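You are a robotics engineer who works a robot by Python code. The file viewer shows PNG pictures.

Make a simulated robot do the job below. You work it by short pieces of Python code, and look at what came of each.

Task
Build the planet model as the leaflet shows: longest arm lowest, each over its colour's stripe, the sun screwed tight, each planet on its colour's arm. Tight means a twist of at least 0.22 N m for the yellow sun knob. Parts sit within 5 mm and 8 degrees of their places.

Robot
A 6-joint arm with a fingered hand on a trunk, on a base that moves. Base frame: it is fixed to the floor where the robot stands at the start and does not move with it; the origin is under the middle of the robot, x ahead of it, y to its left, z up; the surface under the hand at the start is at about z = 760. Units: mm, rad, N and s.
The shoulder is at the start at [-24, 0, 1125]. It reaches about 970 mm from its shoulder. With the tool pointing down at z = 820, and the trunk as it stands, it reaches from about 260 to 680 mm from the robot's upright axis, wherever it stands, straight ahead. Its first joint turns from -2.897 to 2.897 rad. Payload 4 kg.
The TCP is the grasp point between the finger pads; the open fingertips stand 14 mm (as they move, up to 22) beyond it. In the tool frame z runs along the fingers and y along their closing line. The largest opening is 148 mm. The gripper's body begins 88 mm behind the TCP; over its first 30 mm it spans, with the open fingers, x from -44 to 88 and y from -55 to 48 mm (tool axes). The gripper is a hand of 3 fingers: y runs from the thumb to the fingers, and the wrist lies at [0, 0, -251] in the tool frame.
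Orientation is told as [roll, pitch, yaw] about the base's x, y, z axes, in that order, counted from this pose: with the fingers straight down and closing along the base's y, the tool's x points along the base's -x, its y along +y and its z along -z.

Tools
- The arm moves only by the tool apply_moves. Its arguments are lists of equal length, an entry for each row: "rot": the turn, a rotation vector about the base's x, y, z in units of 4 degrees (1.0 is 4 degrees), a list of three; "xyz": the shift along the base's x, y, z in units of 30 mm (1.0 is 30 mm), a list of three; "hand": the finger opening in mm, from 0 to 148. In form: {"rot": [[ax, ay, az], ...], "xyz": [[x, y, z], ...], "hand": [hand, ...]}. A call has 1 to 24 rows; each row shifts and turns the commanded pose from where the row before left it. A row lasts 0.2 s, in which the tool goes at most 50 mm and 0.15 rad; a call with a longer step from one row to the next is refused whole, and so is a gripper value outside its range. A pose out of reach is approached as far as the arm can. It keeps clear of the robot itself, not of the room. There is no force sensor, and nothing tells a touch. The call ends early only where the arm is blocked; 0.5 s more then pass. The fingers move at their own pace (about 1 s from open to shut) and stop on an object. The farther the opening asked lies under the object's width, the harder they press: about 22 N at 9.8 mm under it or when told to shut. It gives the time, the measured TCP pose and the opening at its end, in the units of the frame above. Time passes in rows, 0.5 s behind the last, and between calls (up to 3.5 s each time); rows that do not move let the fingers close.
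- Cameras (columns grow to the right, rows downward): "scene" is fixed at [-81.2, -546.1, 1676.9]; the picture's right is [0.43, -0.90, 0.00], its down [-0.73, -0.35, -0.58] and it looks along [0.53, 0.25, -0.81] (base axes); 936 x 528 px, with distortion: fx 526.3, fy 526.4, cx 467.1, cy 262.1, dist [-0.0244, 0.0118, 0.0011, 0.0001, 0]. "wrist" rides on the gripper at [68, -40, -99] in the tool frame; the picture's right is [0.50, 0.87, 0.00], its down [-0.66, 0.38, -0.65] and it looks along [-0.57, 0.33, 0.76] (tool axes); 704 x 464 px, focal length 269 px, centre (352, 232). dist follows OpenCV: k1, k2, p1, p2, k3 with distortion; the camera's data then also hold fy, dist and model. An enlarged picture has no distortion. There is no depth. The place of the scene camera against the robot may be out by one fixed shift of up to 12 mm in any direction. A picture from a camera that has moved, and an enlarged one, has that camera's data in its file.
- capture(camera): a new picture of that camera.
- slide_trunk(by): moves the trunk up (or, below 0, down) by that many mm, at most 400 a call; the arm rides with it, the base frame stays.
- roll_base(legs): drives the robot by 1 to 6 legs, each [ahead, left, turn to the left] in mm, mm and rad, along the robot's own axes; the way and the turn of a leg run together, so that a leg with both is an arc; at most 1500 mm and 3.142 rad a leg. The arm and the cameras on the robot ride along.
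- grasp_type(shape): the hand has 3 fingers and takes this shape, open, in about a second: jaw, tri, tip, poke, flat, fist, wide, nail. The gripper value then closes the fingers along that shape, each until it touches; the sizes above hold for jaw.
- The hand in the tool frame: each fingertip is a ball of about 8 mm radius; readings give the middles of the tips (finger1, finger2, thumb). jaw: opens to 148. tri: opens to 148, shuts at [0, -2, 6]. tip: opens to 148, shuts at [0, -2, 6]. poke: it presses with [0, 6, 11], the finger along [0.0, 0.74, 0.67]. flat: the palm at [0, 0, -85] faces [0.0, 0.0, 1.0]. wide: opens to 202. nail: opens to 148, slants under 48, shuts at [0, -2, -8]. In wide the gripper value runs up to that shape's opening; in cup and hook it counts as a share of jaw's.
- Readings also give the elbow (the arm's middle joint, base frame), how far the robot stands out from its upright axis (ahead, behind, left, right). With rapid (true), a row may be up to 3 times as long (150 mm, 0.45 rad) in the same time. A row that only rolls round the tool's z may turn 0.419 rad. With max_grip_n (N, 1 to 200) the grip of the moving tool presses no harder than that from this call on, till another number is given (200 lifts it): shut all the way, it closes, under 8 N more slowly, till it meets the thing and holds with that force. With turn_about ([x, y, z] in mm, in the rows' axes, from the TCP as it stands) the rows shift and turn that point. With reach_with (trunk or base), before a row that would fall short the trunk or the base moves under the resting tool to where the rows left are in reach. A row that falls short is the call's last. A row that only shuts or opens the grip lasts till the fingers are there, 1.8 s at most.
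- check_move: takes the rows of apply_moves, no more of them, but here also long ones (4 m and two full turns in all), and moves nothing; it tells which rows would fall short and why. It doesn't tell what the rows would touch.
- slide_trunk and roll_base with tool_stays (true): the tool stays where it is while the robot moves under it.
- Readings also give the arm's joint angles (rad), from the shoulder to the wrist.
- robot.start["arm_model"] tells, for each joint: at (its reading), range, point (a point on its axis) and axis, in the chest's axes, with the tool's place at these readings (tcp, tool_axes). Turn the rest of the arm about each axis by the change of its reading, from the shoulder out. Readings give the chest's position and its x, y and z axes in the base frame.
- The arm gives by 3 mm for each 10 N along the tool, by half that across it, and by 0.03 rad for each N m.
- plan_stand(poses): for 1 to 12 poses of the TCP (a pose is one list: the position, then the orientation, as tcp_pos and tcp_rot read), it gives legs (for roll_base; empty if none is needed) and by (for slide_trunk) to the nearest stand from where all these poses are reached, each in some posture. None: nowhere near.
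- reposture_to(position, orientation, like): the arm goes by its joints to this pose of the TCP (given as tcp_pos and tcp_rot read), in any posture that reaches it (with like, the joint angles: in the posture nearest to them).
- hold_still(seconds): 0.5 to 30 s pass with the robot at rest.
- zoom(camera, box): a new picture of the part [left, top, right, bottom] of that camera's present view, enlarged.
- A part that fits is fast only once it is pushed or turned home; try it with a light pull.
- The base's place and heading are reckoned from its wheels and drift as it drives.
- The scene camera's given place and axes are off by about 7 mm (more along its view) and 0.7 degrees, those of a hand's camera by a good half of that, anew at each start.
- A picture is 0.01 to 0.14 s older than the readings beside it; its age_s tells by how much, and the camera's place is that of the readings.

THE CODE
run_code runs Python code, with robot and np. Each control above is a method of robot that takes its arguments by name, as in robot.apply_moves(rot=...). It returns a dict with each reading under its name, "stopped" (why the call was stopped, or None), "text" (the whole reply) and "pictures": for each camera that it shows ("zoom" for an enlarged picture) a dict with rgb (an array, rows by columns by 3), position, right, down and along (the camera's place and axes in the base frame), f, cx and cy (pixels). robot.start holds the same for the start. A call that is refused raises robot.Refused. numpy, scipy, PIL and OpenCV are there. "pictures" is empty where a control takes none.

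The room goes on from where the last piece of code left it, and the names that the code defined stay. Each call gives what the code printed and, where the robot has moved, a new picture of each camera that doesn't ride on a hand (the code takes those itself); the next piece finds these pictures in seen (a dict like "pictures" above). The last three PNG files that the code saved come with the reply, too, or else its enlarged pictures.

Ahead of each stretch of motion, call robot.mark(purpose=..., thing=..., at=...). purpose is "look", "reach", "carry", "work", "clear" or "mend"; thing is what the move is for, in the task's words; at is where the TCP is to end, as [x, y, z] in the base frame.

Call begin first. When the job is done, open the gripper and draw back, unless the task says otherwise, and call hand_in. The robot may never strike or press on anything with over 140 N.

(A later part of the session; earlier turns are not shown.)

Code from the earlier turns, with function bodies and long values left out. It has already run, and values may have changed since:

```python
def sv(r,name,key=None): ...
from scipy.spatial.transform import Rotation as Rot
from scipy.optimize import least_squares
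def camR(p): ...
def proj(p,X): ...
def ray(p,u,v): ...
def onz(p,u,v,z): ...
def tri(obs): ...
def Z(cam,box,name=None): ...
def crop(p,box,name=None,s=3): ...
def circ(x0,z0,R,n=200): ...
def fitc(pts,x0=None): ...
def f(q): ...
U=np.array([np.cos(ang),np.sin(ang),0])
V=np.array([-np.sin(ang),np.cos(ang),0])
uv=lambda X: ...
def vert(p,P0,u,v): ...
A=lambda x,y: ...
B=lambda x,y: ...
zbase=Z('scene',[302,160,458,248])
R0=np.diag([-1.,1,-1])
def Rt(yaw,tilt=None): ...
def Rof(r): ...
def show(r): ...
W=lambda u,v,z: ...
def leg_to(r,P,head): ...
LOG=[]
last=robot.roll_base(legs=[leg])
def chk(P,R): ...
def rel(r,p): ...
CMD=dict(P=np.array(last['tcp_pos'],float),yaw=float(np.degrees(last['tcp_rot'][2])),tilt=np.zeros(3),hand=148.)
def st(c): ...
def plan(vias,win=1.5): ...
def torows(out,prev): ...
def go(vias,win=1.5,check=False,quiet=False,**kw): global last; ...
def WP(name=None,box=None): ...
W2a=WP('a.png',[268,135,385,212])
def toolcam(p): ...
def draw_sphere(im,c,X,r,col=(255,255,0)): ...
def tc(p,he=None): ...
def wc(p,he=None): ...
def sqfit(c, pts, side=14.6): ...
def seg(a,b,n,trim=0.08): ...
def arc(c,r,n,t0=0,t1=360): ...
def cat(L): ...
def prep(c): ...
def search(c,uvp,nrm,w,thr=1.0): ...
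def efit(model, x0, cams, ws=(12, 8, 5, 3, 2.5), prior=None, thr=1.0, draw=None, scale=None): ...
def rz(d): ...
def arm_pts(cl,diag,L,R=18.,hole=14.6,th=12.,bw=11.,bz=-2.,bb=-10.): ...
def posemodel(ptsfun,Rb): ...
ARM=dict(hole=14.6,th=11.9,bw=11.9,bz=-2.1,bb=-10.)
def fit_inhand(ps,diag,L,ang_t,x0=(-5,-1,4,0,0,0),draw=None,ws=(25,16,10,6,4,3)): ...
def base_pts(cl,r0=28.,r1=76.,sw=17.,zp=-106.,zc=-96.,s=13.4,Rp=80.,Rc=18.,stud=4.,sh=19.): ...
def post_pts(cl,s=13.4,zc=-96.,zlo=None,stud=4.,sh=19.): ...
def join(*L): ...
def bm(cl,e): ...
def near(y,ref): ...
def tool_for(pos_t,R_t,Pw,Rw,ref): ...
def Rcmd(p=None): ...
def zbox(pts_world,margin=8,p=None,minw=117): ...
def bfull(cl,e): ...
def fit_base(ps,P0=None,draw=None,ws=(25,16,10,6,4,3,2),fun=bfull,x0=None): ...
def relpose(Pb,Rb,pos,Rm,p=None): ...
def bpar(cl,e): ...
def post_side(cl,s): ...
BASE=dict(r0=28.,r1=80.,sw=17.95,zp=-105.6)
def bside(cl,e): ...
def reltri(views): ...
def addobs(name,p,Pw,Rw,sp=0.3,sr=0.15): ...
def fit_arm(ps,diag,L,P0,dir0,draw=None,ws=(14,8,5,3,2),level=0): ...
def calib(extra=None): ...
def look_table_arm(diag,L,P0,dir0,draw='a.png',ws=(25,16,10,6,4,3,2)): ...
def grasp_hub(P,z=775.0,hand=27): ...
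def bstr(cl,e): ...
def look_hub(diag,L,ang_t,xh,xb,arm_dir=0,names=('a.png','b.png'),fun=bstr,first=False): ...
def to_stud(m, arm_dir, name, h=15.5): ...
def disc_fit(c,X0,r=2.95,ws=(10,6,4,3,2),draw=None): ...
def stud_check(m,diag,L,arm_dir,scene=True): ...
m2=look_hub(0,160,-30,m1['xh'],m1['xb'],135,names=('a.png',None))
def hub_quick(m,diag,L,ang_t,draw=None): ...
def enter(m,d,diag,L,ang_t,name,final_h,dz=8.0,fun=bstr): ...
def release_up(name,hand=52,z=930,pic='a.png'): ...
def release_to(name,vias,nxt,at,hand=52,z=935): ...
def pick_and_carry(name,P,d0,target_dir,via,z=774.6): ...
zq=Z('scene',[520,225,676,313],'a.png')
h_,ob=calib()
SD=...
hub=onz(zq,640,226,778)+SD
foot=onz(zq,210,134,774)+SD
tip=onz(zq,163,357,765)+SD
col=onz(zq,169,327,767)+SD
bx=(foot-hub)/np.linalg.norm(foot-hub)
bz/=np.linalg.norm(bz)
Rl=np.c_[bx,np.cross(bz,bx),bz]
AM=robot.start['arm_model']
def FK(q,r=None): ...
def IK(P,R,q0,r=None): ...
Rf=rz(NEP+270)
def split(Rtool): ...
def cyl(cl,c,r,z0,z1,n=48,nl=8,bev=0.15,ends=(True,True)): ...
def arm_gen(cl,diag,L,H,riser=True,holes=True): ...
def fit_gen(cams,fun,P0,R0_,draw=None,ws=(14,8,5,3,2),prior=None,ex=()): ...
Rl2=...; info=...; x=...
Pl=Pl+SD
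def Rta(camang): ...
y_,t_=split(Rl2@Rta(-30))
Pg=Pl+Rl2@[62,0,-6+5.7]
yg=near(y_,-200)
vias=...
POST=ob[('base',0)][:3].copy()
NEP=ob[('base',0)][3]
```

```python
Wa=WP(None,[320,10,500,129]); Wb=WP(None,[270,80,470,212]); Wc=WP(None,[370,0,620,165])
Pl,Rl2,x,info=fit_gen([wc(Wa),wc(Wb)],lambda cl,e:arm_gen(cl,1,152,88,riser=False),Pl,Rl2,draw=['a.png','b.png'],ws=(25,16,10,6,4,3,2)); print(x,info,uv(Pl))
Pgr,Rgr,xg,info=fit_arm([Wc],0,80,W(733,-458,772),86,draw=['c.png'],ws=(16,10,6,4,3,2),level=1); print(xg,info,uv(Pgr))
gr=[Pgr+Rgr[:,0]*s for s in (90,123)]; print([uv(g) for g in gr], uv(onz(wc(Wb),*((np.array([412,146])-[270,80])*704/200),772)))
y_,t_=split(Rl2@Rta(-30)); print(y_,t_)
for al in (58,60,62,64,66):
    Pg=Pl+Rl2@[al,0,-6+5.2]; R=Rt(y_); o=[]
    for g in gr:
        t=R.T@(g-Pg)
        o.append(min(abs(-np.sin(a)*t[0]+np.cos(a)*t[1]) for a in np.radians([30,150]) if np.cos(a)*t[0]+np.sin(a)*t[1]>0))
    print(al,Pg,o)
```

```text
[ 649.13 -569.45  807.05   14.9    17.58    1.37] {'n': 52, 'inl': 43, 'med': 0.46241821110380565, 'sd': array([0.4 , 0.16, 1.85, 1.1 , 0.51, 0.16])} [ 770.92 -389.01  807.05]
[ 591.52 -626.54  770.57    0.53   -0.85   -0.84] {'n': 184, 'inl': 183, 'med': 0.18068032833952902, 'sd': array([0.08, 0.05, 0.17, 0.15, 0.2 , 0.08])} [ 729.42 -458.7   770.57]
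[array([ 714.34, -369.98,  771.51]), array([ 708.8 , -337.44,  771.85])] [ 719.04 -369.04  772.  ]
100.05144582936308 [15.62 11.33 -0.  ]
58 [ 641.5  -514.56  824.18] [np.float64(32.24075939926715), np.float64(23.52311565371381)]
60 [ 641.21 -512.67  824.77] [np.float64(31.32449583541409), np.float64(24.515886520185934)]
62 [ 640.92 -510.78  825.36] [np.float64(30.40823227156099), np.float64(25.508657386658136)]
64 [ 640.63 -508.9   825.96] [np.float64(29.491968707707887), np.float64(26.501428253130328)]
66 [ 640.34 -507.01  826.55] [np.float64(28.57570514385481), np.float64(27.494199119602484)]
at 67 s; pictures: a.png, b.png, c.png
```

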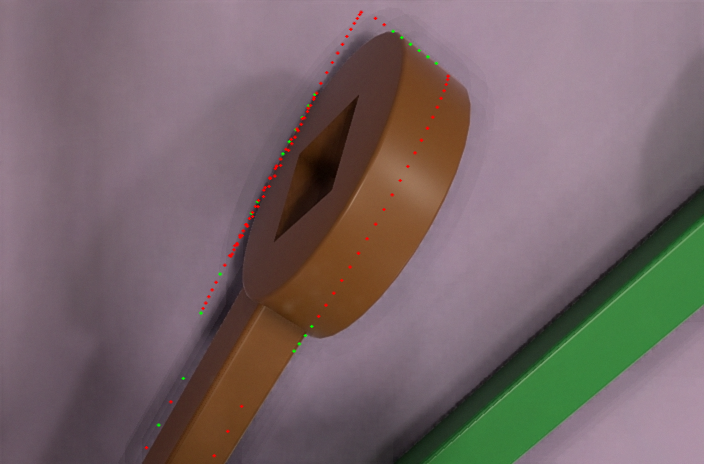

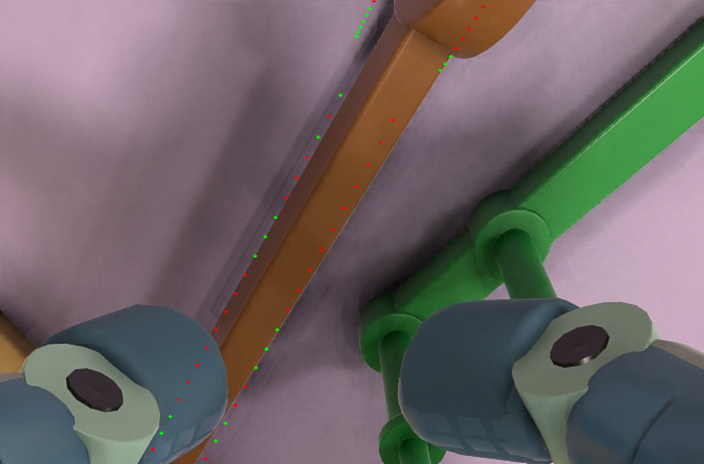

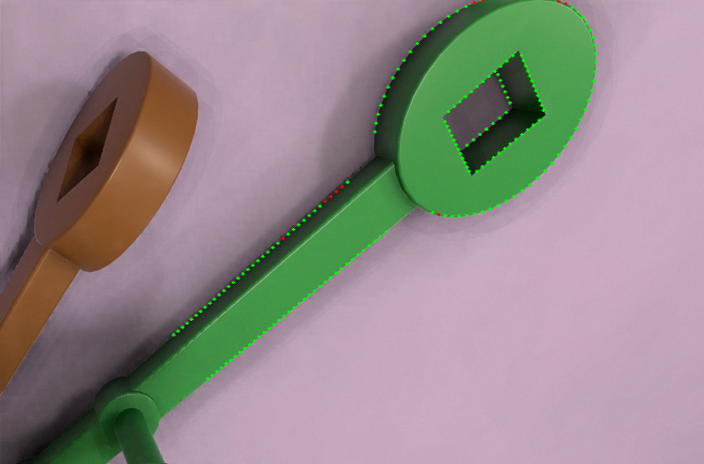

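```python
Rl2=Rot.from_rotvec(np.radians([1.3,-0.66,0.93])).as_matrix()@Rl
Pl=onz(wc(Wa),316,170,777.3)+Rl2[:,2]*11.9
Pl,Rl2,x,info=fit_gen([wc(Wa),wc(Wb)],lambda cl,e:arm_gen(cl,1,152,88,riser=False),Pl,Rl2,draw=['a.png','b.png'],ws=(10,6,4,3,2)); print(x,info,uv(Pl))
gr=[Pgr+Rgr[:,0]*s for s in (90,123)]
y_,t_=split(Rl2@Rta(-30)); print(y_,t_)
for al in (58,60,62,64,66):
    Pg=Pl+Rl2@[al,0,-6+5.2]; R=Rt(y_); o=[]
    for g in gr:
        t=R.T@(g-Pg)
        o.append(min(abs(-np.sin(a)*t[0]+np.cos(a)*t[1]) for a in np.radians([30,150]) if np.cos(a)*t[0]+np.sin(a)*t[1]>0))
    print(al,Pg,o)
```

```text
[ 640.12 -572.44  777.08    0.2    -1.12    0.35] {'n': 151, 'inl': 147, 'med': 0.17851545793379028, 'sd': array([0.05, 0.02, 0.24, 0.21, 0.13, 0.05])} [ 762.94 -394.16  777.08]
99.96924626851546 [ 1.   -7.47  0.  ]
58 [ 630.88 -515.17  776.87] [np.float64(22.417330138440736), np.float64(15.030759715680082)]
60 [ 630.53 -513.2   776.86] [np.float64(21.41796108483203), np.float64(16.03136132333657)]
62 [ 630.19 -511.24  776.85] [np.float64(20.41859203122337), np.float64(17.031962930992982)]
64 [ 629.84 -509.27  776.84] [np.float64(19.419222977614773), np.float64(18.03256453864956)]
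66 [ 629.49 -507.3   776.83] [np.float64(18.419853924006087), np.float64(19.03316614630601)]
at 67 s; pictures: a.png, b.png
```

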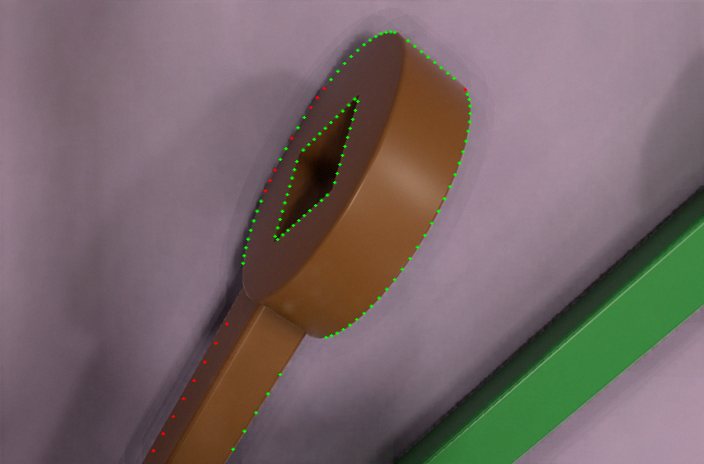

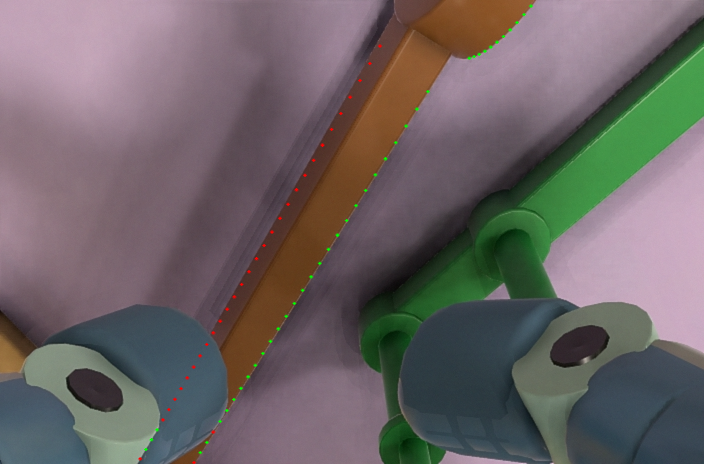

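```python
def arm_gen(cl,diag,L,H,riser=True,holes=True,bw=None,bz=None,bb=None):
    bw=bw or ARM['bw']; bz=bz or ARM['bz']; bb=bb or ARM['bb']
    parts=[]; P,T,v=cyl(cl,(0,0),18,-11.9,0,72); parts.append((P,T,v&~((P[:,0]>0)&(abs(P[:,1])<8))))
    if holes:
      cs=[rz(45*diag+90*k)@np.array([7.3,7.3,0]) for k in range(4)]
      for k in range(4):
        for z in (0,-11.9):
            s=seg(cs[k]+[0,0,z],cs[(k+1)%4]+[0,0,z],10); parts.append((s[0],s[1],np.full(10,cl[2]>3 if z==0 else cl[2]<-15)))
    for sy in (1,-1):
        for z,sz in ((bz,1),(bb,-1)):
            f1=cl[1]*sy>bw/2; f2=(cl[2]-z)*sz>0; s=seg([24,sy*(bw/2-.1),z-sz*.15],[L-12,sy*(bw/2-.1),z-sz*.15],36,0); parts.append((s[0],s[1],np.full(36,f1!=f2)))
    if riser:
        P,T,v=cyl(cl,(L,0),8,-11.9,0,24,4); parts.append((P,T,v&(P[:,0]>L-3)))
        parts.append(cyl(cl,(L,0),4,0,H-14,8,20,ends=(False,False)))
    return join(*parts)
Pl,Rl2,x,info=fit_gen([wc(Wa),wc(Wb)],lambda cl,e:arm_gen(cl,1,152,88,riser=False,bw=11.5,bz=e[0],bb=e[1]),Pl,Rl2,draw=['a.png','b.png'],ws=(6,4,3,2),ex=[-2.1,-11.9]); print(x,info,uv(Pl))
P_,R_,x,info=fit_gen([wc(W2a)],lambda cl,e:arm_gen(cl,1,60,88,riser=False,bw=e[0],bz=e[1],bb=-11.9),[774.5,-623.2,772],rz(77.4),ws=(10,6,4,3,2),ex=[11,-2.1]); print(x,info)
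pt=m2['pics']; P_,R_,x,info=fit_gen([tc(pt[1]),tc(pt[2])],lambda cl,e:arm_gen(cl,0,120,88,riser=False,bw=e[0],bz=-2.1,bb=-11.9),m2['pos']+[-0.8,0.3,0],m2['Rm'],ws=(10,6,4,3,2),ex=[11]); print(x,info)
```

```text
[ 640.11 -572.44  777.04    0.13   -0.      0.04   -2.08  -10.78] {'n': 176, 'inl': 173, 'med': 0.17315601177004897, 'sd': array([0.05, 0.02, 0.24, 0.24, 0.12, 0.06, 0.05, 0.04])} [ 762.93 -394.17  777.04]
[ 775.15 -623.08  772.66   -0.11    0.22    0.03   12.14   -2.28] {'n': 175, 'inl': 172, 'med': 0.14587292617887476, 'sd': array([0.08, 0.02, 0.12, 0.16, 0.14, 0.13, 0.13, 0.17])}
[-0.38 -0.36  1.74 -0.08 -0.08 -0.08 12.07] {'n': 165, 'inl': 154, 'med': 0.2517339192072474, 'sd': array([0.03, 0.02, 0.05, 0.12, 0.1 , 0.03, 0.05])}
at 67 s; pictures: a.png, b.png
```

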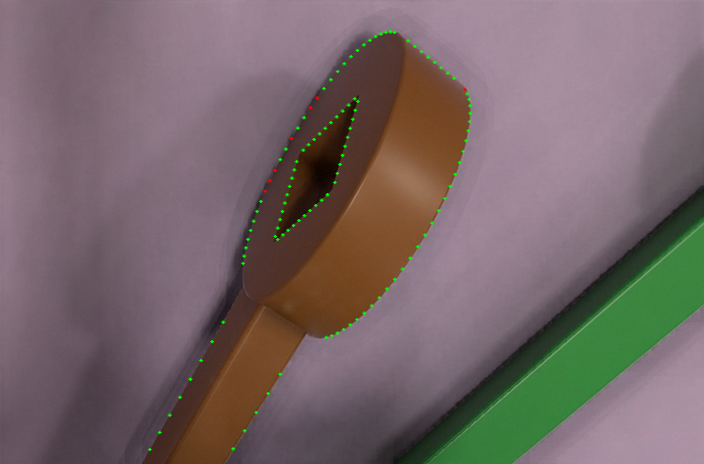

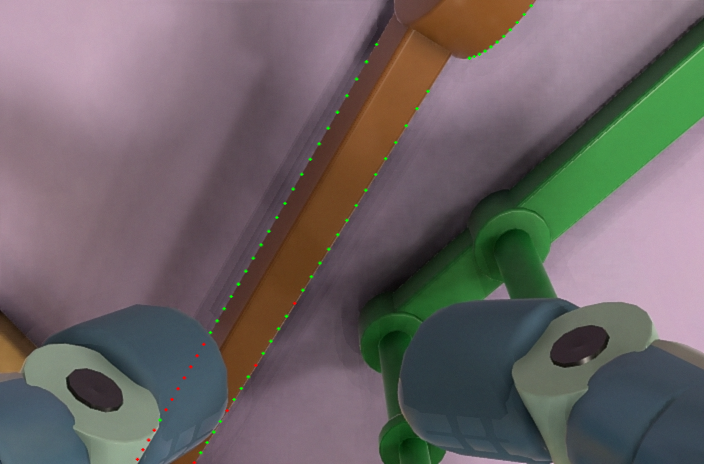

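```python
ARM.update(bw=12.,bz=-2.1,bb=-10.6)
Pg=Pl+Rl2@[65,0,-3.4]; y_,t_=split(Rl2@Rta(-30)); yg=near(y_,-260); print(Pg,yg,t_)
robot.mark(purpose='mend',thing='fallen brown Saturn arm',at=[Pg[0],Pg[1],Pg[2]+4])
go([dict(P=[Pg[0],Pg[1],842],yaw=yg,hand=34,n=2),dict(P=[Pg[0],Pg[1],795],v=14),dict(P=Pg+Rl2@[0,-4,0],tilt=t_*0.85,v=6)],win=1)
W14=WP('a.png'); zq3=Z('scene',[520,200,676,313],'b.png')
Wa=WP(None,[380,30,600,175]); Wb=WP(None,[330,100,500,212])
P_,R_,x,info=fit_gen([wc(Wa),wc(Wb)],lambda cl,e:arm_gen(cl,1,100,88,riser=False),Pl,Rl2,draw=['c.png'],ws=(16,10,6,4,3,2)); print(x,info)
print('bar centre in tool',Rcmd().T@(P_+R_@[65,0,-6.4]-CMD['P']))
```

```text
[ 632.15 -507.84  777.29] -259.99896097890297 [ 1.13 -7.47  0.  ]
t 68.8 cmd [ 631.63 -507.92  781.25] -260.0 err [ 1.17 -0.88  2.15] [-0.21  0.43  0.33] w 34.5 q [0.17 0.84 0.   1.61 0.17 0.47 2.42] trunk 42.0 
   tips [[21.3, 12.5, 6.3], [-20.8, 12.0, 6.1], [-0.1, -23.9, 5.7]]
[ 639.89 -572.97  776.22   -0.2    -0.11   -0.24] {'n': 157, 'inl': 148, 'med': 0.2629561243383707, 'sd': array([0.03, 0.02, 0.11, 0.17, 0.11, 0.05])}
bar centre in tool [ 0.51 -2.93  4.99]
at 69 s; pictures: scene, a.png, b.png, c.png
```

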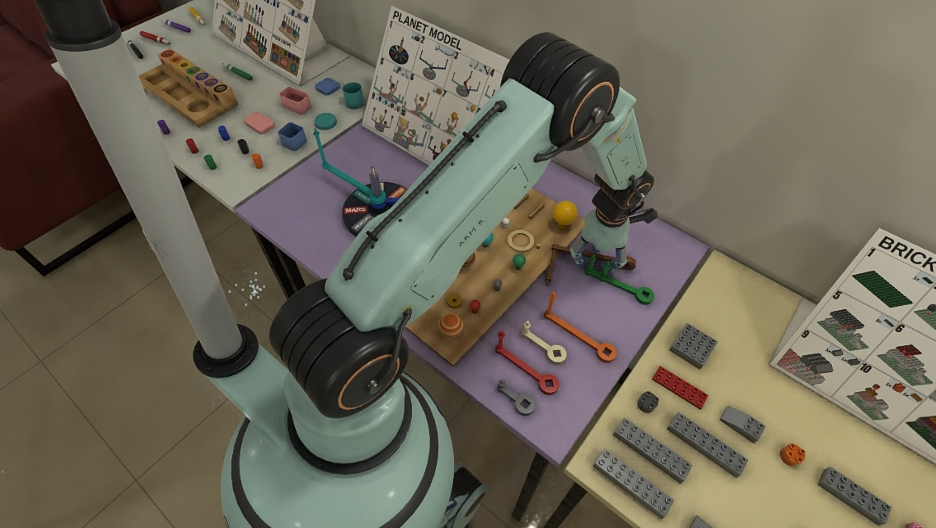

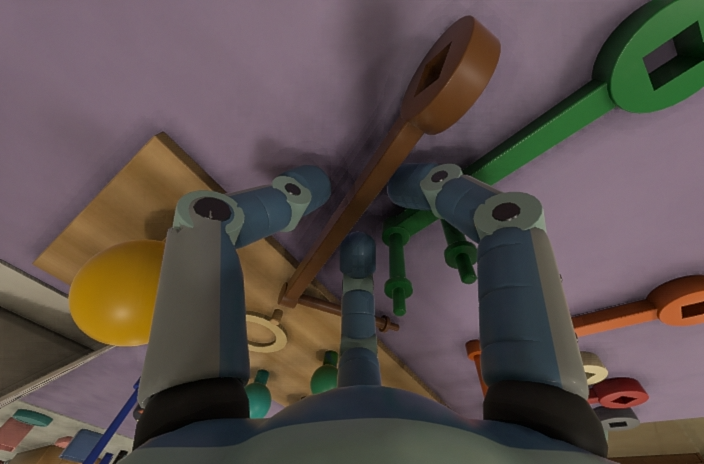

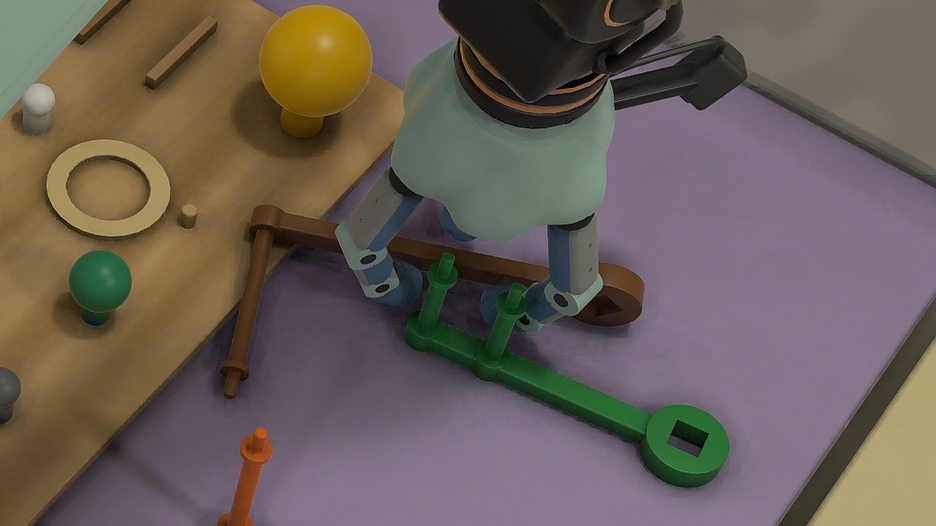

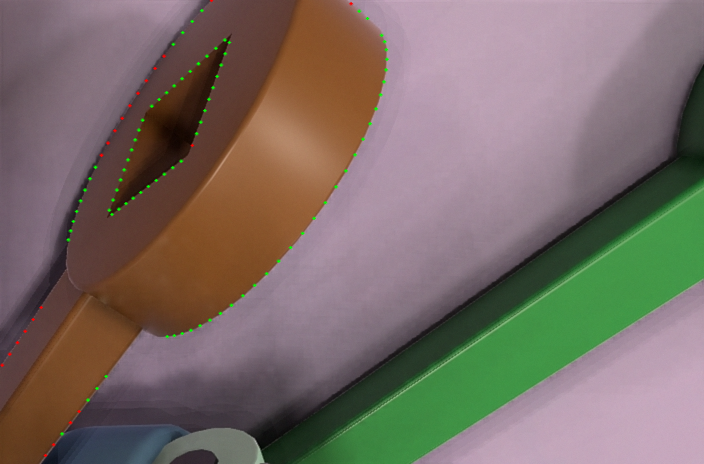

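```python
go([dict(d=[0,0,-1.6],n=1),dict(hand=0,n=3),dict(n=1.5)],win=1)
xin=None
def inhand_gen(P0,R0_,draw=None,ws=(16,10,6,4,3,2)):
    Wa=WP(None,[380,5,620,163]); Wb=WP(None,[270,110,500,310])
    P_,R_,x,info=fit_gen([tc(Wa),tc(Wb)],lambda cl,e:arm_gen(cl,1,152,88,riser=False),P0,R0_,draw=draw,ws=ws); print('in hand',P_,'rot vs nominal',np.degrees(Rot.from_matrix(R_@Rta(-30)).as_rotvec()),info['inl'],info['n'],info['sd'])
    return P_,R_
ph=Rcmd().T@(P_-CMD['P']); Rh=Rcmd().T@R_
ph,Rh=inhand_gen(ph+[0,-1,0],Rh,draw=['a.png'])
go([dict(d=[0,0,10],v=6),dict(d=[1.5,0,55],v=18)],win=1.2)
ph,Rh=inhand_gen(ph,Rh,draw=['a.png','b.png'])
W15=WP('c.png')
```

```text
t 71.1 cmd [ 631.63 -507.92  779.65] -260.0 err [ 1.57 -0.58  2.45] [ 0.07 -0.16  0.45] w 19.4 q [0.17 0.84 0.   1.62 0.19 0.46 2.4 ] trunk 42.0 
   tips [[4.9, 5.1, 0.7], [-5.5, 5.8, 0.1], [-0.1, -13.9, 4.0]]
in hand [65.22  2.72  0.32] rot vs nominal [-7.65 -0.05  0.12] 174 189 [0.03 0.08 0.2  0.1  0.23 0.06]
t 72.8 cmd [ 633.13 -507.92  844.65] -260.0 err [ 0.17 -0.18  2.95] [-0.05 -0.18  0.45] w 19.4 q [0.17 0.71 0.   1.65 0.16 0.56 2.43] trunk 42.0 
   tips [[4.9, 5.1, 0.7], [-5.5, 5.8, 0.1], [-0.1, -13.9, 4.0]]
in hand [65.12  2.44 -0.48] rot vs nominal [-7.94 -0.15  0.12] 163 186 [0.02 0.05 0.15 0.07 0.21 0.08]
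at 73 s; pictures: scene, a.png, b.png, c.png
```

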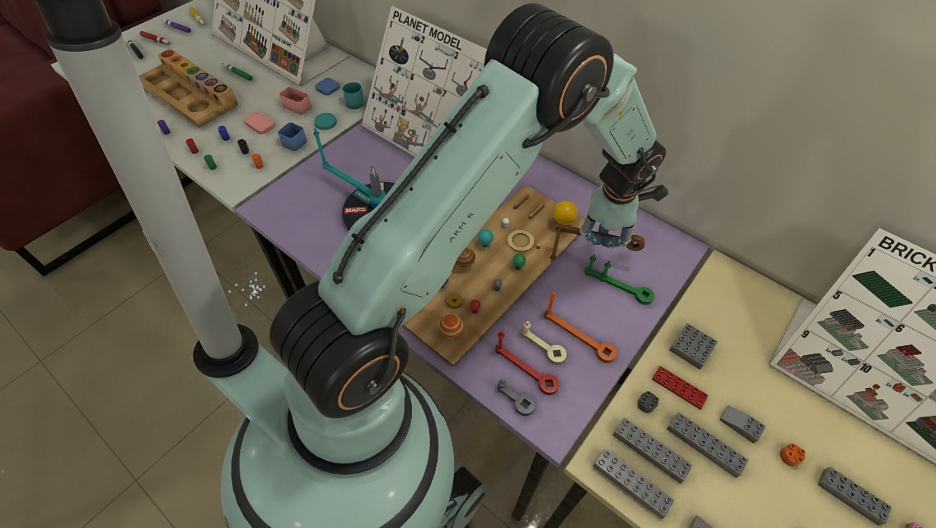

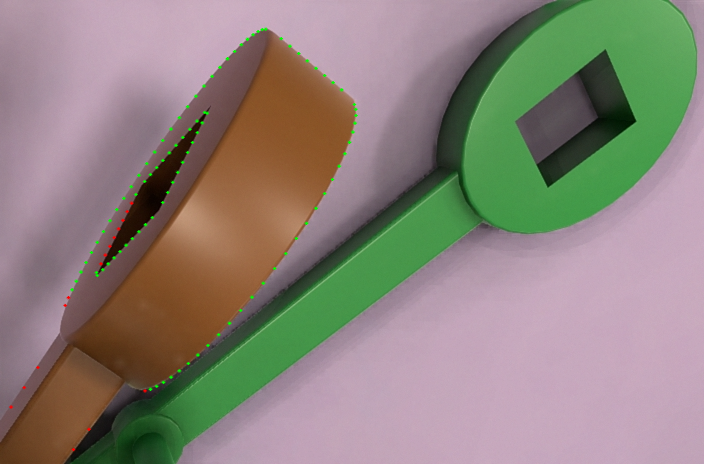

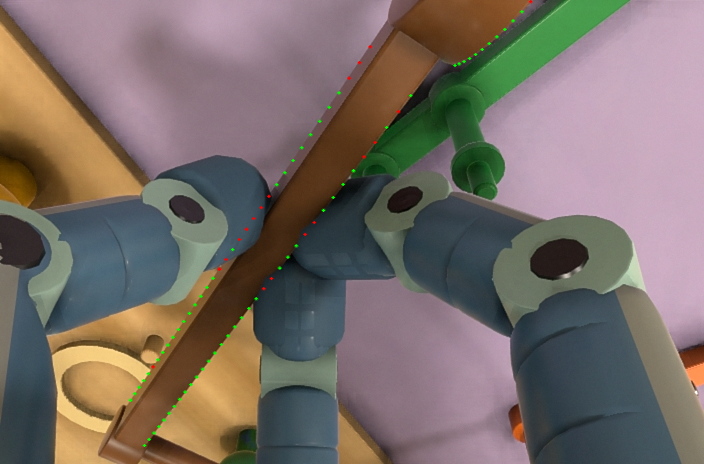

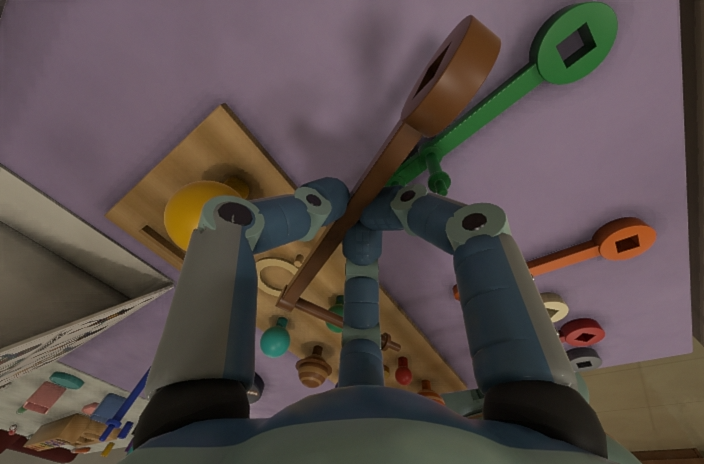

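```python
Rf=rz(NEP+270)
tg=tool_for(ph,Rh,POST+[0,0,48],Rf,CMD['yaw']+113); print(tg,np.linalg.norm(tg['tilt']))
def simulate(vias,pts_t,win=1.5):
    out=plan(vias,win); q=np.array(last['joint angles'])
    for s in out[::2]:
        R=Rt(s[3],s[4:7]); q,e,mg=IK(s[:3],R,q); _,_,J=FK(q)
        print(q[[0,1,3,4,5,6]],round(e,1),round(mg,2),'|',*[uv(s[:3]+R@p).round(0) for p in pts_t],'wrist',uv(J[5]).round(0))
pts=[ph,ph+Rh@[152,0,-6],ph+Rh@[152,0,88]]
y0=CMD['yaw']
vias=[dict(P=W(725,-310,935),v=30),dict(P=W(600,-120,1010),yaw=y0+0.5*(tg['yaw']-y0),tilt=0.45*tg['tilt'],v=34,w=6.5),dict(tg,P=tg['P']+[0,0,45],v=34,w=6.5),dict(tg,v=14)]
simulate(vias,pts); go(vias,check=True);
print(IK(tg['P']-[0,0,85],Rt(tg['yaw'],tg['tilt']),[-1.2,1.3,0,1.4,-1.2,1.8,2.8]))
```

```text
{'P': array([500.46, -62.27, 928.25]), 'yaw': np.float64(-147.7243094337378), 'tilt': array([-69.46, -43.68,   0.  ])} 82.05633957346905
[0.17 0.69 1.66 0.15 0.57 2.45] 0.0 0.55 | [ 763. -391.  854.] [ 706. -250.  854.] [ 620. -289.  857.] wrist [ 713. -342. 1103.]
[0.15 0.57 1.7  0.13 0.64 2.5 ] 0.0 0.5 | [ 754. -378.  907.] [ 697. -237.  907.] [ 612. -275.  909.] wrist [ 704. -328. 1156.]
[0.08 0.45 1.8  0.03 0.62 2.55] 0.0 0.46 | [ 743. -350.  947.] [ 674. -215.  936.] [ 592. -261.  938.] wrist [ 679. -292. 1190.]
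[-0.05  0.36  1.95 -0.23  0.52  2.7 ] 0.0 0.3 | [ 728. -306.  970.] [ 638. -188.  939.] [ 565. -248.  943.] wrist [ 638. -232. 1200.]
[-0.2   0.28  2.05 -0.57  0.51  2.94] 0.0 0.06 | [ 712. -260.  992.] [ 604. -165.  942.] [ 543. -235.  952.] wrist [ 597. -174. 1207.]
[-0.36  0.24  2.12 -0.84  0.59  3.14] 0.0 -0.14 | [ 693. -212. 1013.] [ 573. -144.  948.] [ 524. -222.  967.] wrist [ 558. -116. 1211.]
[-0.54  0.23  2.15 -0.99  0.74  3.22] 0.0 -0.21 | [ 672. -163. 1032.] [ 545. -126.  957.] [ 508. -206.  988.] wrist [ 519.  -58. 1212.]
[-0.71  0.26  2.15 -1.07  0.9   3.23] 0.0 -0.23 | [ 651. -114. 1042.] [ 522. -109.  963.] [ 495. -187. 1008.] wrist [ 481.   -4. 1203.]
[-0.85  0.36  2.14 -1.15  1.05  3.26] 0.0 -0.26 | [ 632.  -68. 1036.] [506. -94. 956.] [ 488. -166. 1014.] wrist [ 445.   46. 1173.]
[-0.97  0.48  2.09 -1.17  1.21  3.22] 0.0 -0.22 | [ 613.  -24. 1027.] [491. -77. 953.] [ 480. -139. 1024.] wrist [ 412.   93. 1140.]
[-1.07  0.61  2.   -1.17  1.36  3.13] 0.0 -0.13 | [ 593.   19. 1015.] [477. -59. 955.] [ 471. -106. 1036.] wrist [ 381.  138. 1104.]
[-1.15  0.74  1.89 -1.16  1.51  3.01] 0.0 -0.01 | [ 573.   59. 1000.] [462. -37. 959.] [ 460.  -66. 1048.] wrist [ 354.  180. 1066.]
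[-1.22  0.88  1.76 -1.15  1.67  2.86] 0.0 0.14 | [553.  96. 984.] [447. -11. 966.] [ 447.  -21. 1059.] wrist [ 330.  219. 1026.]
[-1.24  0.98  1.68 -1.16  1.73  2.79] 0.0 0.21 | [545. 112. 961.] [440.   2. 955.] [ 440.    2. 1049.] wrist [320. 235. 993.]
[-1.23  1.04  1.65 -1.16  1.71  2.82] 0.0 0.18 | [545. 112. 935.] [440.   2. 929.] [ 440.    2. 1023.] wrist [320. 235. 967.]
30 rows: would fall short: row 9, 10, 11, 12, 13, 14, 15, 16, 17, 18, 19, 20 (row 9: joint 6 at its end (1 is at the shoulder); short by 21.0 mm and 0.105 rad; another posture of the arm reaches the last pose; with reach_with the robot looks for a place from which the rows are in reach)
fingertips at the last pose, as now bent (base frame): [[507.0, -62.0, 936.0], [497.0, -67.0, 937.0], [503.0, -65.0, 916.0]]
(array([-1.21,  1.25,  0.  ,  1.51, -1.17,  1.68,  2.88]), np.float64(4.719104084496839e-13), np.float64(0.11719804273590562))
at 73 s; pictures: scene
```

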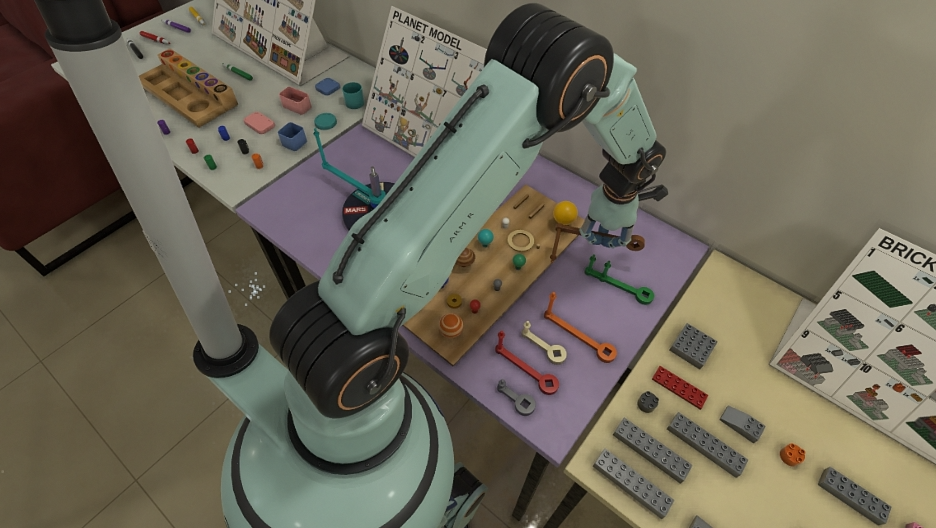

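```python
dy=tg['yaw']-y0
vias=[dict(P=W(725,-310,935),v=30,yaw=y0+0.12*dy),dict(P=W(595,-120,1010),yaw=y0+0.8*dy,tilt=0.45*tg['tilt'],v=34,w=7.5),dict(tg,P=tg['P']+[0,0,45],v=34,w=6.5),dict(tg,v=14)]
simulate(vias,pts); go(vias,check=True);
```

```text
[0.17 0.69 1.66 0.15 0.57 2.43] 0.0 0.57 | [ 765. -391.  855.] [ 704. -251.  854.] [ 619. -292.  857.] wrist [ 713. -342. 1103.]
[0.15 0.57 1.7  0.12 0.65 2.33] 0.0 0.67 | [ 764. -372.  910.] [ 684. -243.  907.] [ 606. -295.  910.] wrist [ 704. -328. 1158.]
[0.08 0.45 1.8  0.03 0.62 2.28] 0.0 0.72 | [ 757. -340.  949.] [ 654. -228.  934.] [ 587. -294.  938.] wrist [ 678. -291. 1190.]
[-0.04  0.36  1.94 -0.21  0.52  2.35] 0.0 0.62 | [ 742. -293.  970.] [ 619. -211.  937.] [ 568. -289.  947.] wrist [ 639. -236. 1200.]
[-0.18  0.29  2.05 -0.53  0.5   2.52] 0.0 0.48 | [ 725. -245.  989.] [ 588. -197.  942.] [ 556. -283.  962.] wrist [ 601. -181. 1207.]
[-0.33  0.24  2.12 -0.8   0.57  2.66] 0.0 0.34 | [ 704. -195. 1005.] [ 562. -185.  952.] [ 548. -271.  985.] wrist [ 563. -127. 1211.]
[-0.49  0.22  2.16 -0.97  0.7   2.7 ] 0.0 0.31 | [ 680. -145. 1018.] [ 540. -173.  966.] [ 543. -254. 1014.] wrist [ 525.  -74. 1212.]
[-0.66  0.24  2.17 -1.05  0.86  2.66] 0.0 0.34 | [ 654.  -96. 1025.] [ 521. -158.  984.] [ 539. -227. 1045.] wrist [ 488.  -21. 1209.]
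[-0.87  0.36  2.14 -1.15  1.06  2.81] 0.0 0.19 | [ 626.  -42. 1018.] [ 502. -123.  980.] [ 520. -178. 1054.] wrist [ 439.   49. 1171.]
[-1.03  0.54  2.05 -1.17  1.29  2.88] 0.0 0.12 | [ 598.   11. 1005.] [483. -84. 974.] [ 496. -122. 1059.] wrist [ 393.  117. 1122.]
[-1.16  0.74  1.9  -1.16  1.51  2.86] 0.0 0.14 | [571.  63. 991.] [462. -42. 971.] [ 470.  -62. 1063.] wrist [ 353.  179. 1067.]
[-1.23  0.93  1.72 -1.16  1.71  2.79] 0.0 0.21 | [547. 108. 975.] [442.  -2. 967.] [ 443.   -4. 1061.] wrist [ 323.  230. 1011.]
[-1.23  1.01  1.67 -1.16  1.72  2.81] 0.0 0.19 | [545. 112. 948.] [440.   2. 942.] [ 440.    2. 1036.] wrist [320. 235. 980.]
[-1.23  1.05  1.65 -1.16  1.71  2.83] 0.0 0.18 | [545. 112. 931.] [440.   2. 925.] [ 440.    2. 1019.] wrist [320. 235. 963.]
27 rows: every row is in reach
fingertips at the last pose, as now bent (base frame): [[506.0, -61.0, 936.0], [497.0, -67.0, 937.0], [502.0, -64.0, 917.0]]
at 73 s; pictures: scene
```

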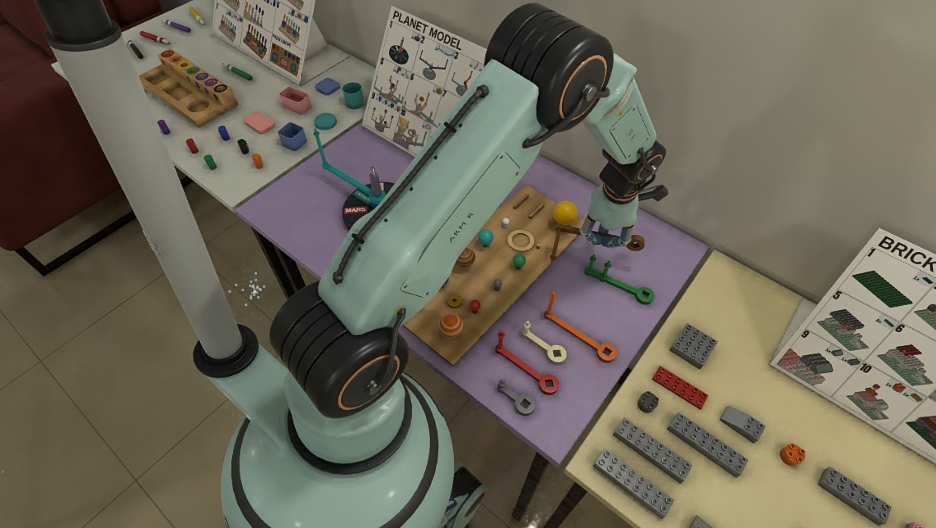

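```python
robot.mark(purpose='mend',thing='brown Saturn arm',at=tg['P'].tolist())
go(vias)
W16=WP('a.png'); zq4=Z('scene',[280,100,480,260],'b.png')
```

```text
t 79.2 cmd [500.46 -62.27 928.25] -147.7 err [ 0.14 -0.53  2.55] [-0.17  0.17 -0.18] w 19.4 q [-1.23  1.04  0.    1.65 -1.16  1.71  2.82] trunk 42.0 
   tips [[4.9, 5.1, 0.7], [-5.8, 5.7, 1.0], [-0.1, -13.9, 4.0]]
at 79 s; pictures: scene, a.png, b.png
```

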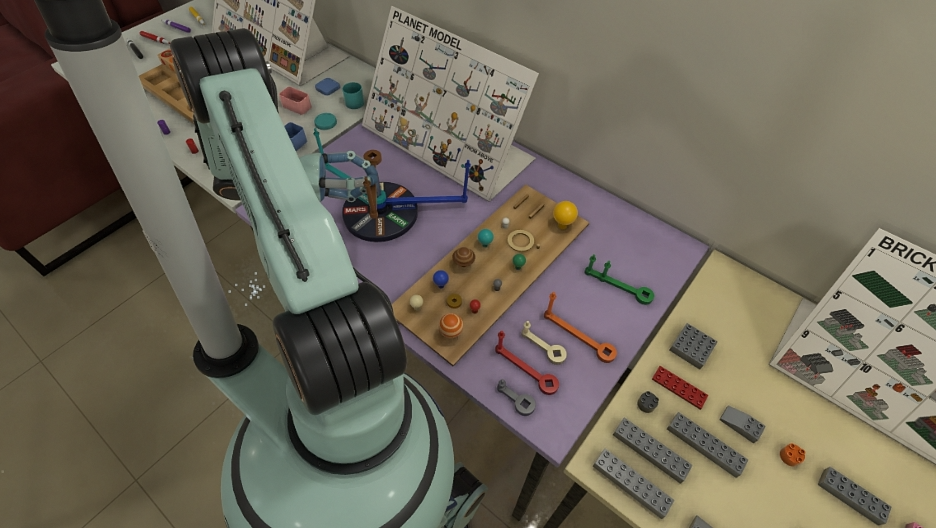

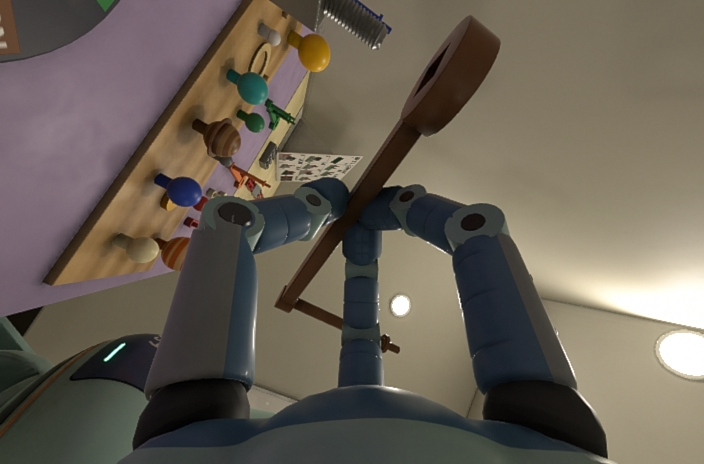

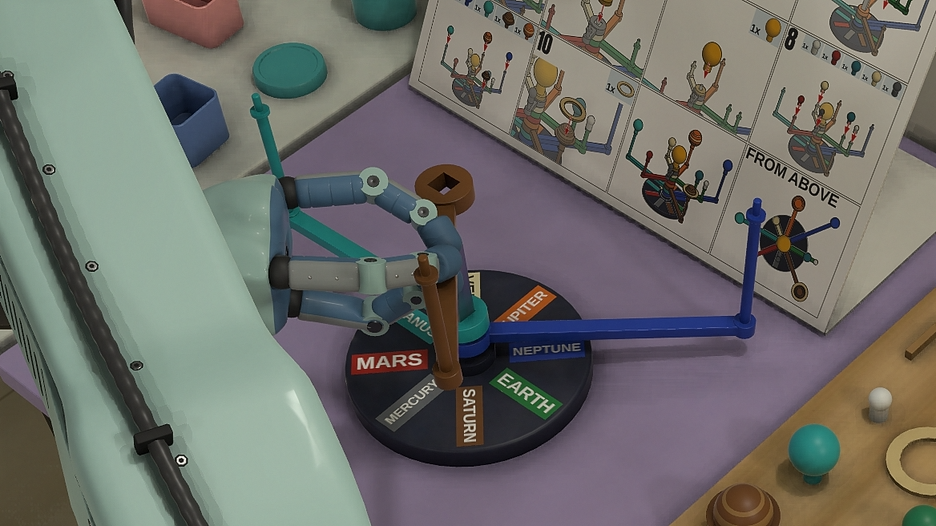

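```python
def post_gen(cl,zlo=-55,stud=True,top=True):
    parts=[]; s=14.03; cs=[rz(45+90*k)@np.array([s/2,s/2,0]) for k in range(4)]
    for k in range(4):
        a,b=cs[k],cs[(k+1)%4]; n=(a+b)/s; n0=(cs[k-1]+a)/s; sil=((cl-a)@n>0)!=((cl-a)@n0>0)
        sg=seg(a*0.975+[0,0,-1.5],a*0.975+[0,0,zlo],24,0.0); parts.append((sg[0],sg[1],np.full(24,sil)))
    if stud: parts.append(cyl(cl,(0,0),3.8,2,17,8,10,ends=(False,False)))
    if top:
        P,T=arc([0,0,19.2],3.0,24); parts.append((P,T,np.ones(24,bool) if cl[2]>25 else ((cl-P)[:,:2]*P[:,:2]).sum(1)>0))
    return join(*parts)
zsb=dict(zbase); 
SPb,SRb,x,info=fit_gen([zsb],lambda cl,e:join(base_pts(cl,**BASE),post_side(cl,14.03)),[553,-28,891],rz(-58.4),ws=(8,5,3,2)); print('scene base',x,info)
def side_look(ph,Rh,h_guess,draw=('a.png','b.png','c.png')):
    Wa=WP(None,[380,5,560,145]); Wb=WP(None,[250,100,480,370]); Wp=WP(None,[270,0,450,119])
    ph,Rh,x,info=fit_gen([tc(Wa),tc(Wb)],lambda cl,e:arm_gen(cl,1,152,88),ph,Rh,draw=[draw[0]],ws=(10,6,4,3,2))
    H=CMD['P']+Rcmd()@ph; Rw=Rcmd()@Rh; print('hand cam: hub',H,'rot',np.degrees(Rot.from_matrix(Rw@rz(NEP+270).T).as_rotvec()),info['inl'],info['n'],info['sd'])
    zs=Z('scene',[325,140,425,240])
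    P0=SPb+(H-POST)
    Ps,Rs,x,info=fit_gen([dict(zs)],lambda cl,e:arm_gen(cl,1,152,88),P0,SRb@rz(270),draw=[draw[2]],ws=(12,8,5,3,2),prior=lambda x:[(x[2]-P0[2])*3])
    print('scene: hub-post',SRb.T@(Ps-SPb),'(Neptune, Venus dirs) rot',np.degrees(Rot.from_matrix(Rs@(SRb@rz(270)).T).as_rotvec()),info['inl'],info['n'],info['sd'])
    return dict(ph=ph,Rh=Rh,H=H,Rw=Rw,Wp=Wp,Wa=Wa,zs=zs,Ps=Ps,Rs=Rs)
s1=side_look(ph,Rh,48)
Pp,Rp,x,info=fit_gen([wc(s1['Wp'])],lambda cl,e:post_gen(cl),POST+[0,0,-2],rz(NEP),draw=['b.png'],ws=(20,14,8,5,3,2),prior=lambda x:x[3:6]*8); print(x,info)
print('hand cam: hub-post',rz(NEP).T@(s1['H']-Pp))
```

```text
scene base [550.99 -30.15 890.41   0.31   0.57   0.03] {'n': 246, 'inl': 245, 'med': 0.16684097232490405, 'sd': array([0.35, 0.29, 0.54, 0.05, 0.05, 0.03])}
hand cam: hub [556.46 -28.74 930.84] rot [-0.29 -0.25  0.25] 202 233 [0.03 0.08 0.22 0.09 0.1  0.04]
scene: hub-post [ 3.85  4.17 48.25] (Neptune, Venus dirs) rot [-0.49 -0.14  0.33] 194 206 [0.16 0.13 0.18 0.07 0.05 0.02]
[552.19 -22.35 880.67   0.    -0.    -0.  ] {'n': 33, 'inl': 29, 'med': 0.2151748512404619, 'sd': array([0.12, 0.21, 0.02, 0.06, 0.06, 0.06])}
hand cam: hub-post [ 7.68  0.24 50.16]
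at 79 s; pictures: a.png, c.png, b.png
```

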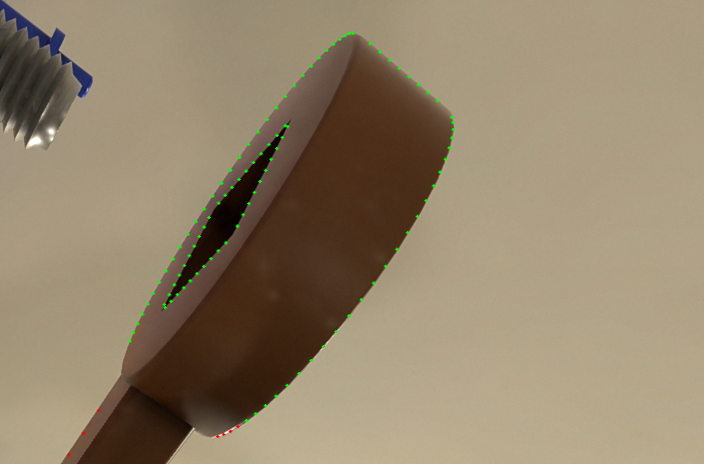

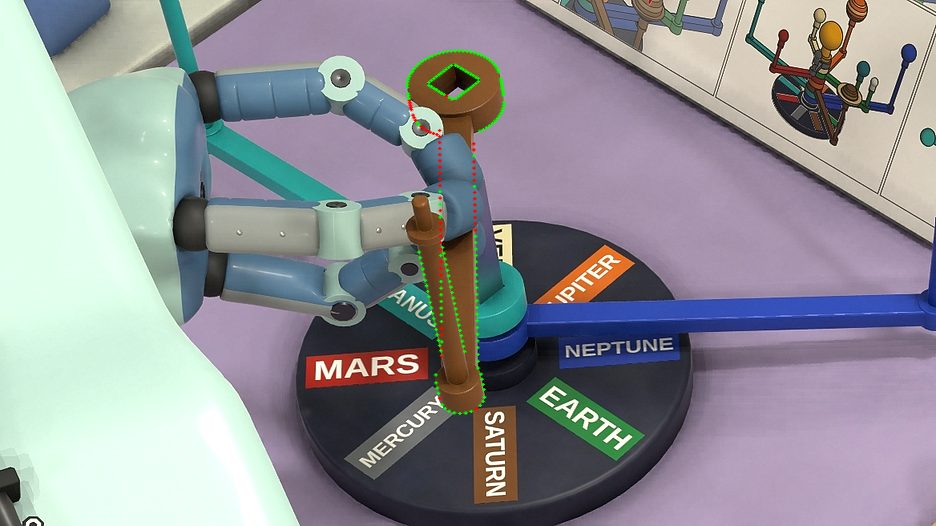

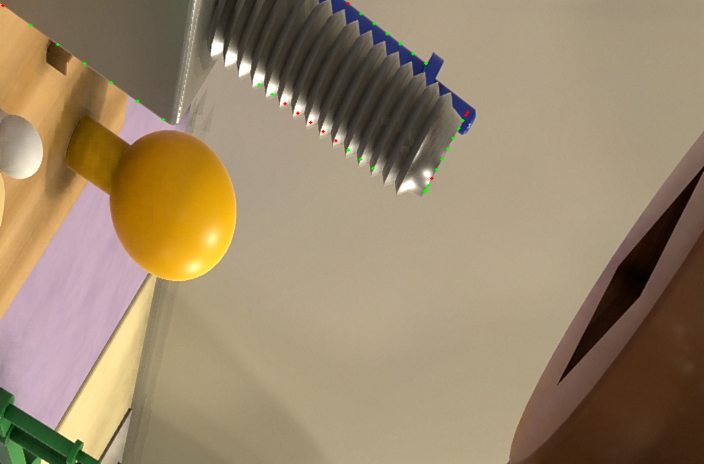

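```python
zs0=Z('scene',[340,150,420,200]); STIP=onz(zs0,386.2,181.3,SPb[2]+19.2); print('scene stud tip',STIP,STIP-SPb)
cw=wc(s1['Wp'])
d,e=reltri([(cw,s1['H'],proj(cw,s1['H'])[0],(445.5,157)),(s1['zs'],s1['Ps'],proj(s1['zs'],s1['Ps'])[0],proj(s1['zs'],STIP)[0])])
print('hub - stud tip',-d,rz(NEP).T@-d,e)
```

```text
scene stud tip [552.15 -29.4  909.61] [ 1.16  0.75 19.2 ]
hub - stud tip [ 3.08 -3.56 30.97] [ 4.65  0.72 30.97] [np.float64(0.14519494531599858), np.float64(0.14519494531605223)]
at 79 s; pictures: 239_zoom.png
```

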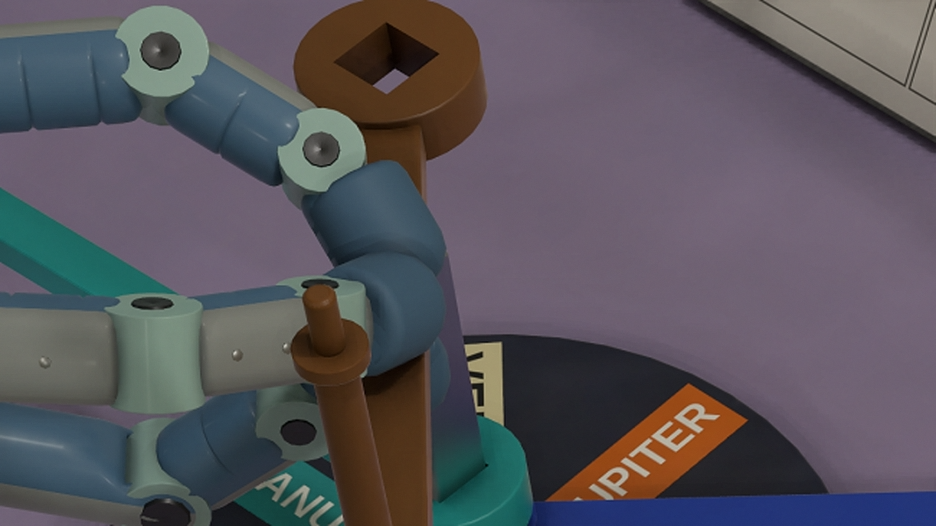

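```python
tg=tool_for(s1['ph'],s1['Rh'],s1['H']+d+[0,0,-3.5],rz(NEP+270-0.05),CMD['yaw'])
robot.mark(purpose='mend',thing='brown Saturn arm',at=tg['P'].tolist())
go([dict(tg,P=tg['P']+[0,0,22],v=7),dict(tg,v=9)],win=1)
s2=side_look(s1['ph'],s1['Rh'],15,draw=('a.png',None,None))
Wp=WP('b.png',[300,0,500,132]); zs0=Z('scene',[340,150,420,200],'c.png')
```

```text
t 80.7 cmd [497.2  -58.4  893.85] -148.0 err [0.8  1.4  3.45] [0.06 0.18 0.12] w 19.4 q [-1.23  1.12  0.    1.6  -1.15  1.7   2.84] trunk 42.0 
   tips [[4.9, 5.1, 0.7], [-5.8, 5.7, 1.0], [-0.1, -13.9, 4.0]]
hand cam: hub [553.35 -25.13 896.35] rot [-0.02 -0.   -0.05] 192 225 [0.02 0.06 0.17 0.07 0.08 0.03]
scene: hub-post [-1.67  3.39 13.71] (Neptune, Venus dirs) rot [-0.    0.04  0.29] 187 205 [0.15 0.12 0.18 0.08 0.05 0.02]
at 81 s; pictures: scene, a.png, b.png, c.png
```

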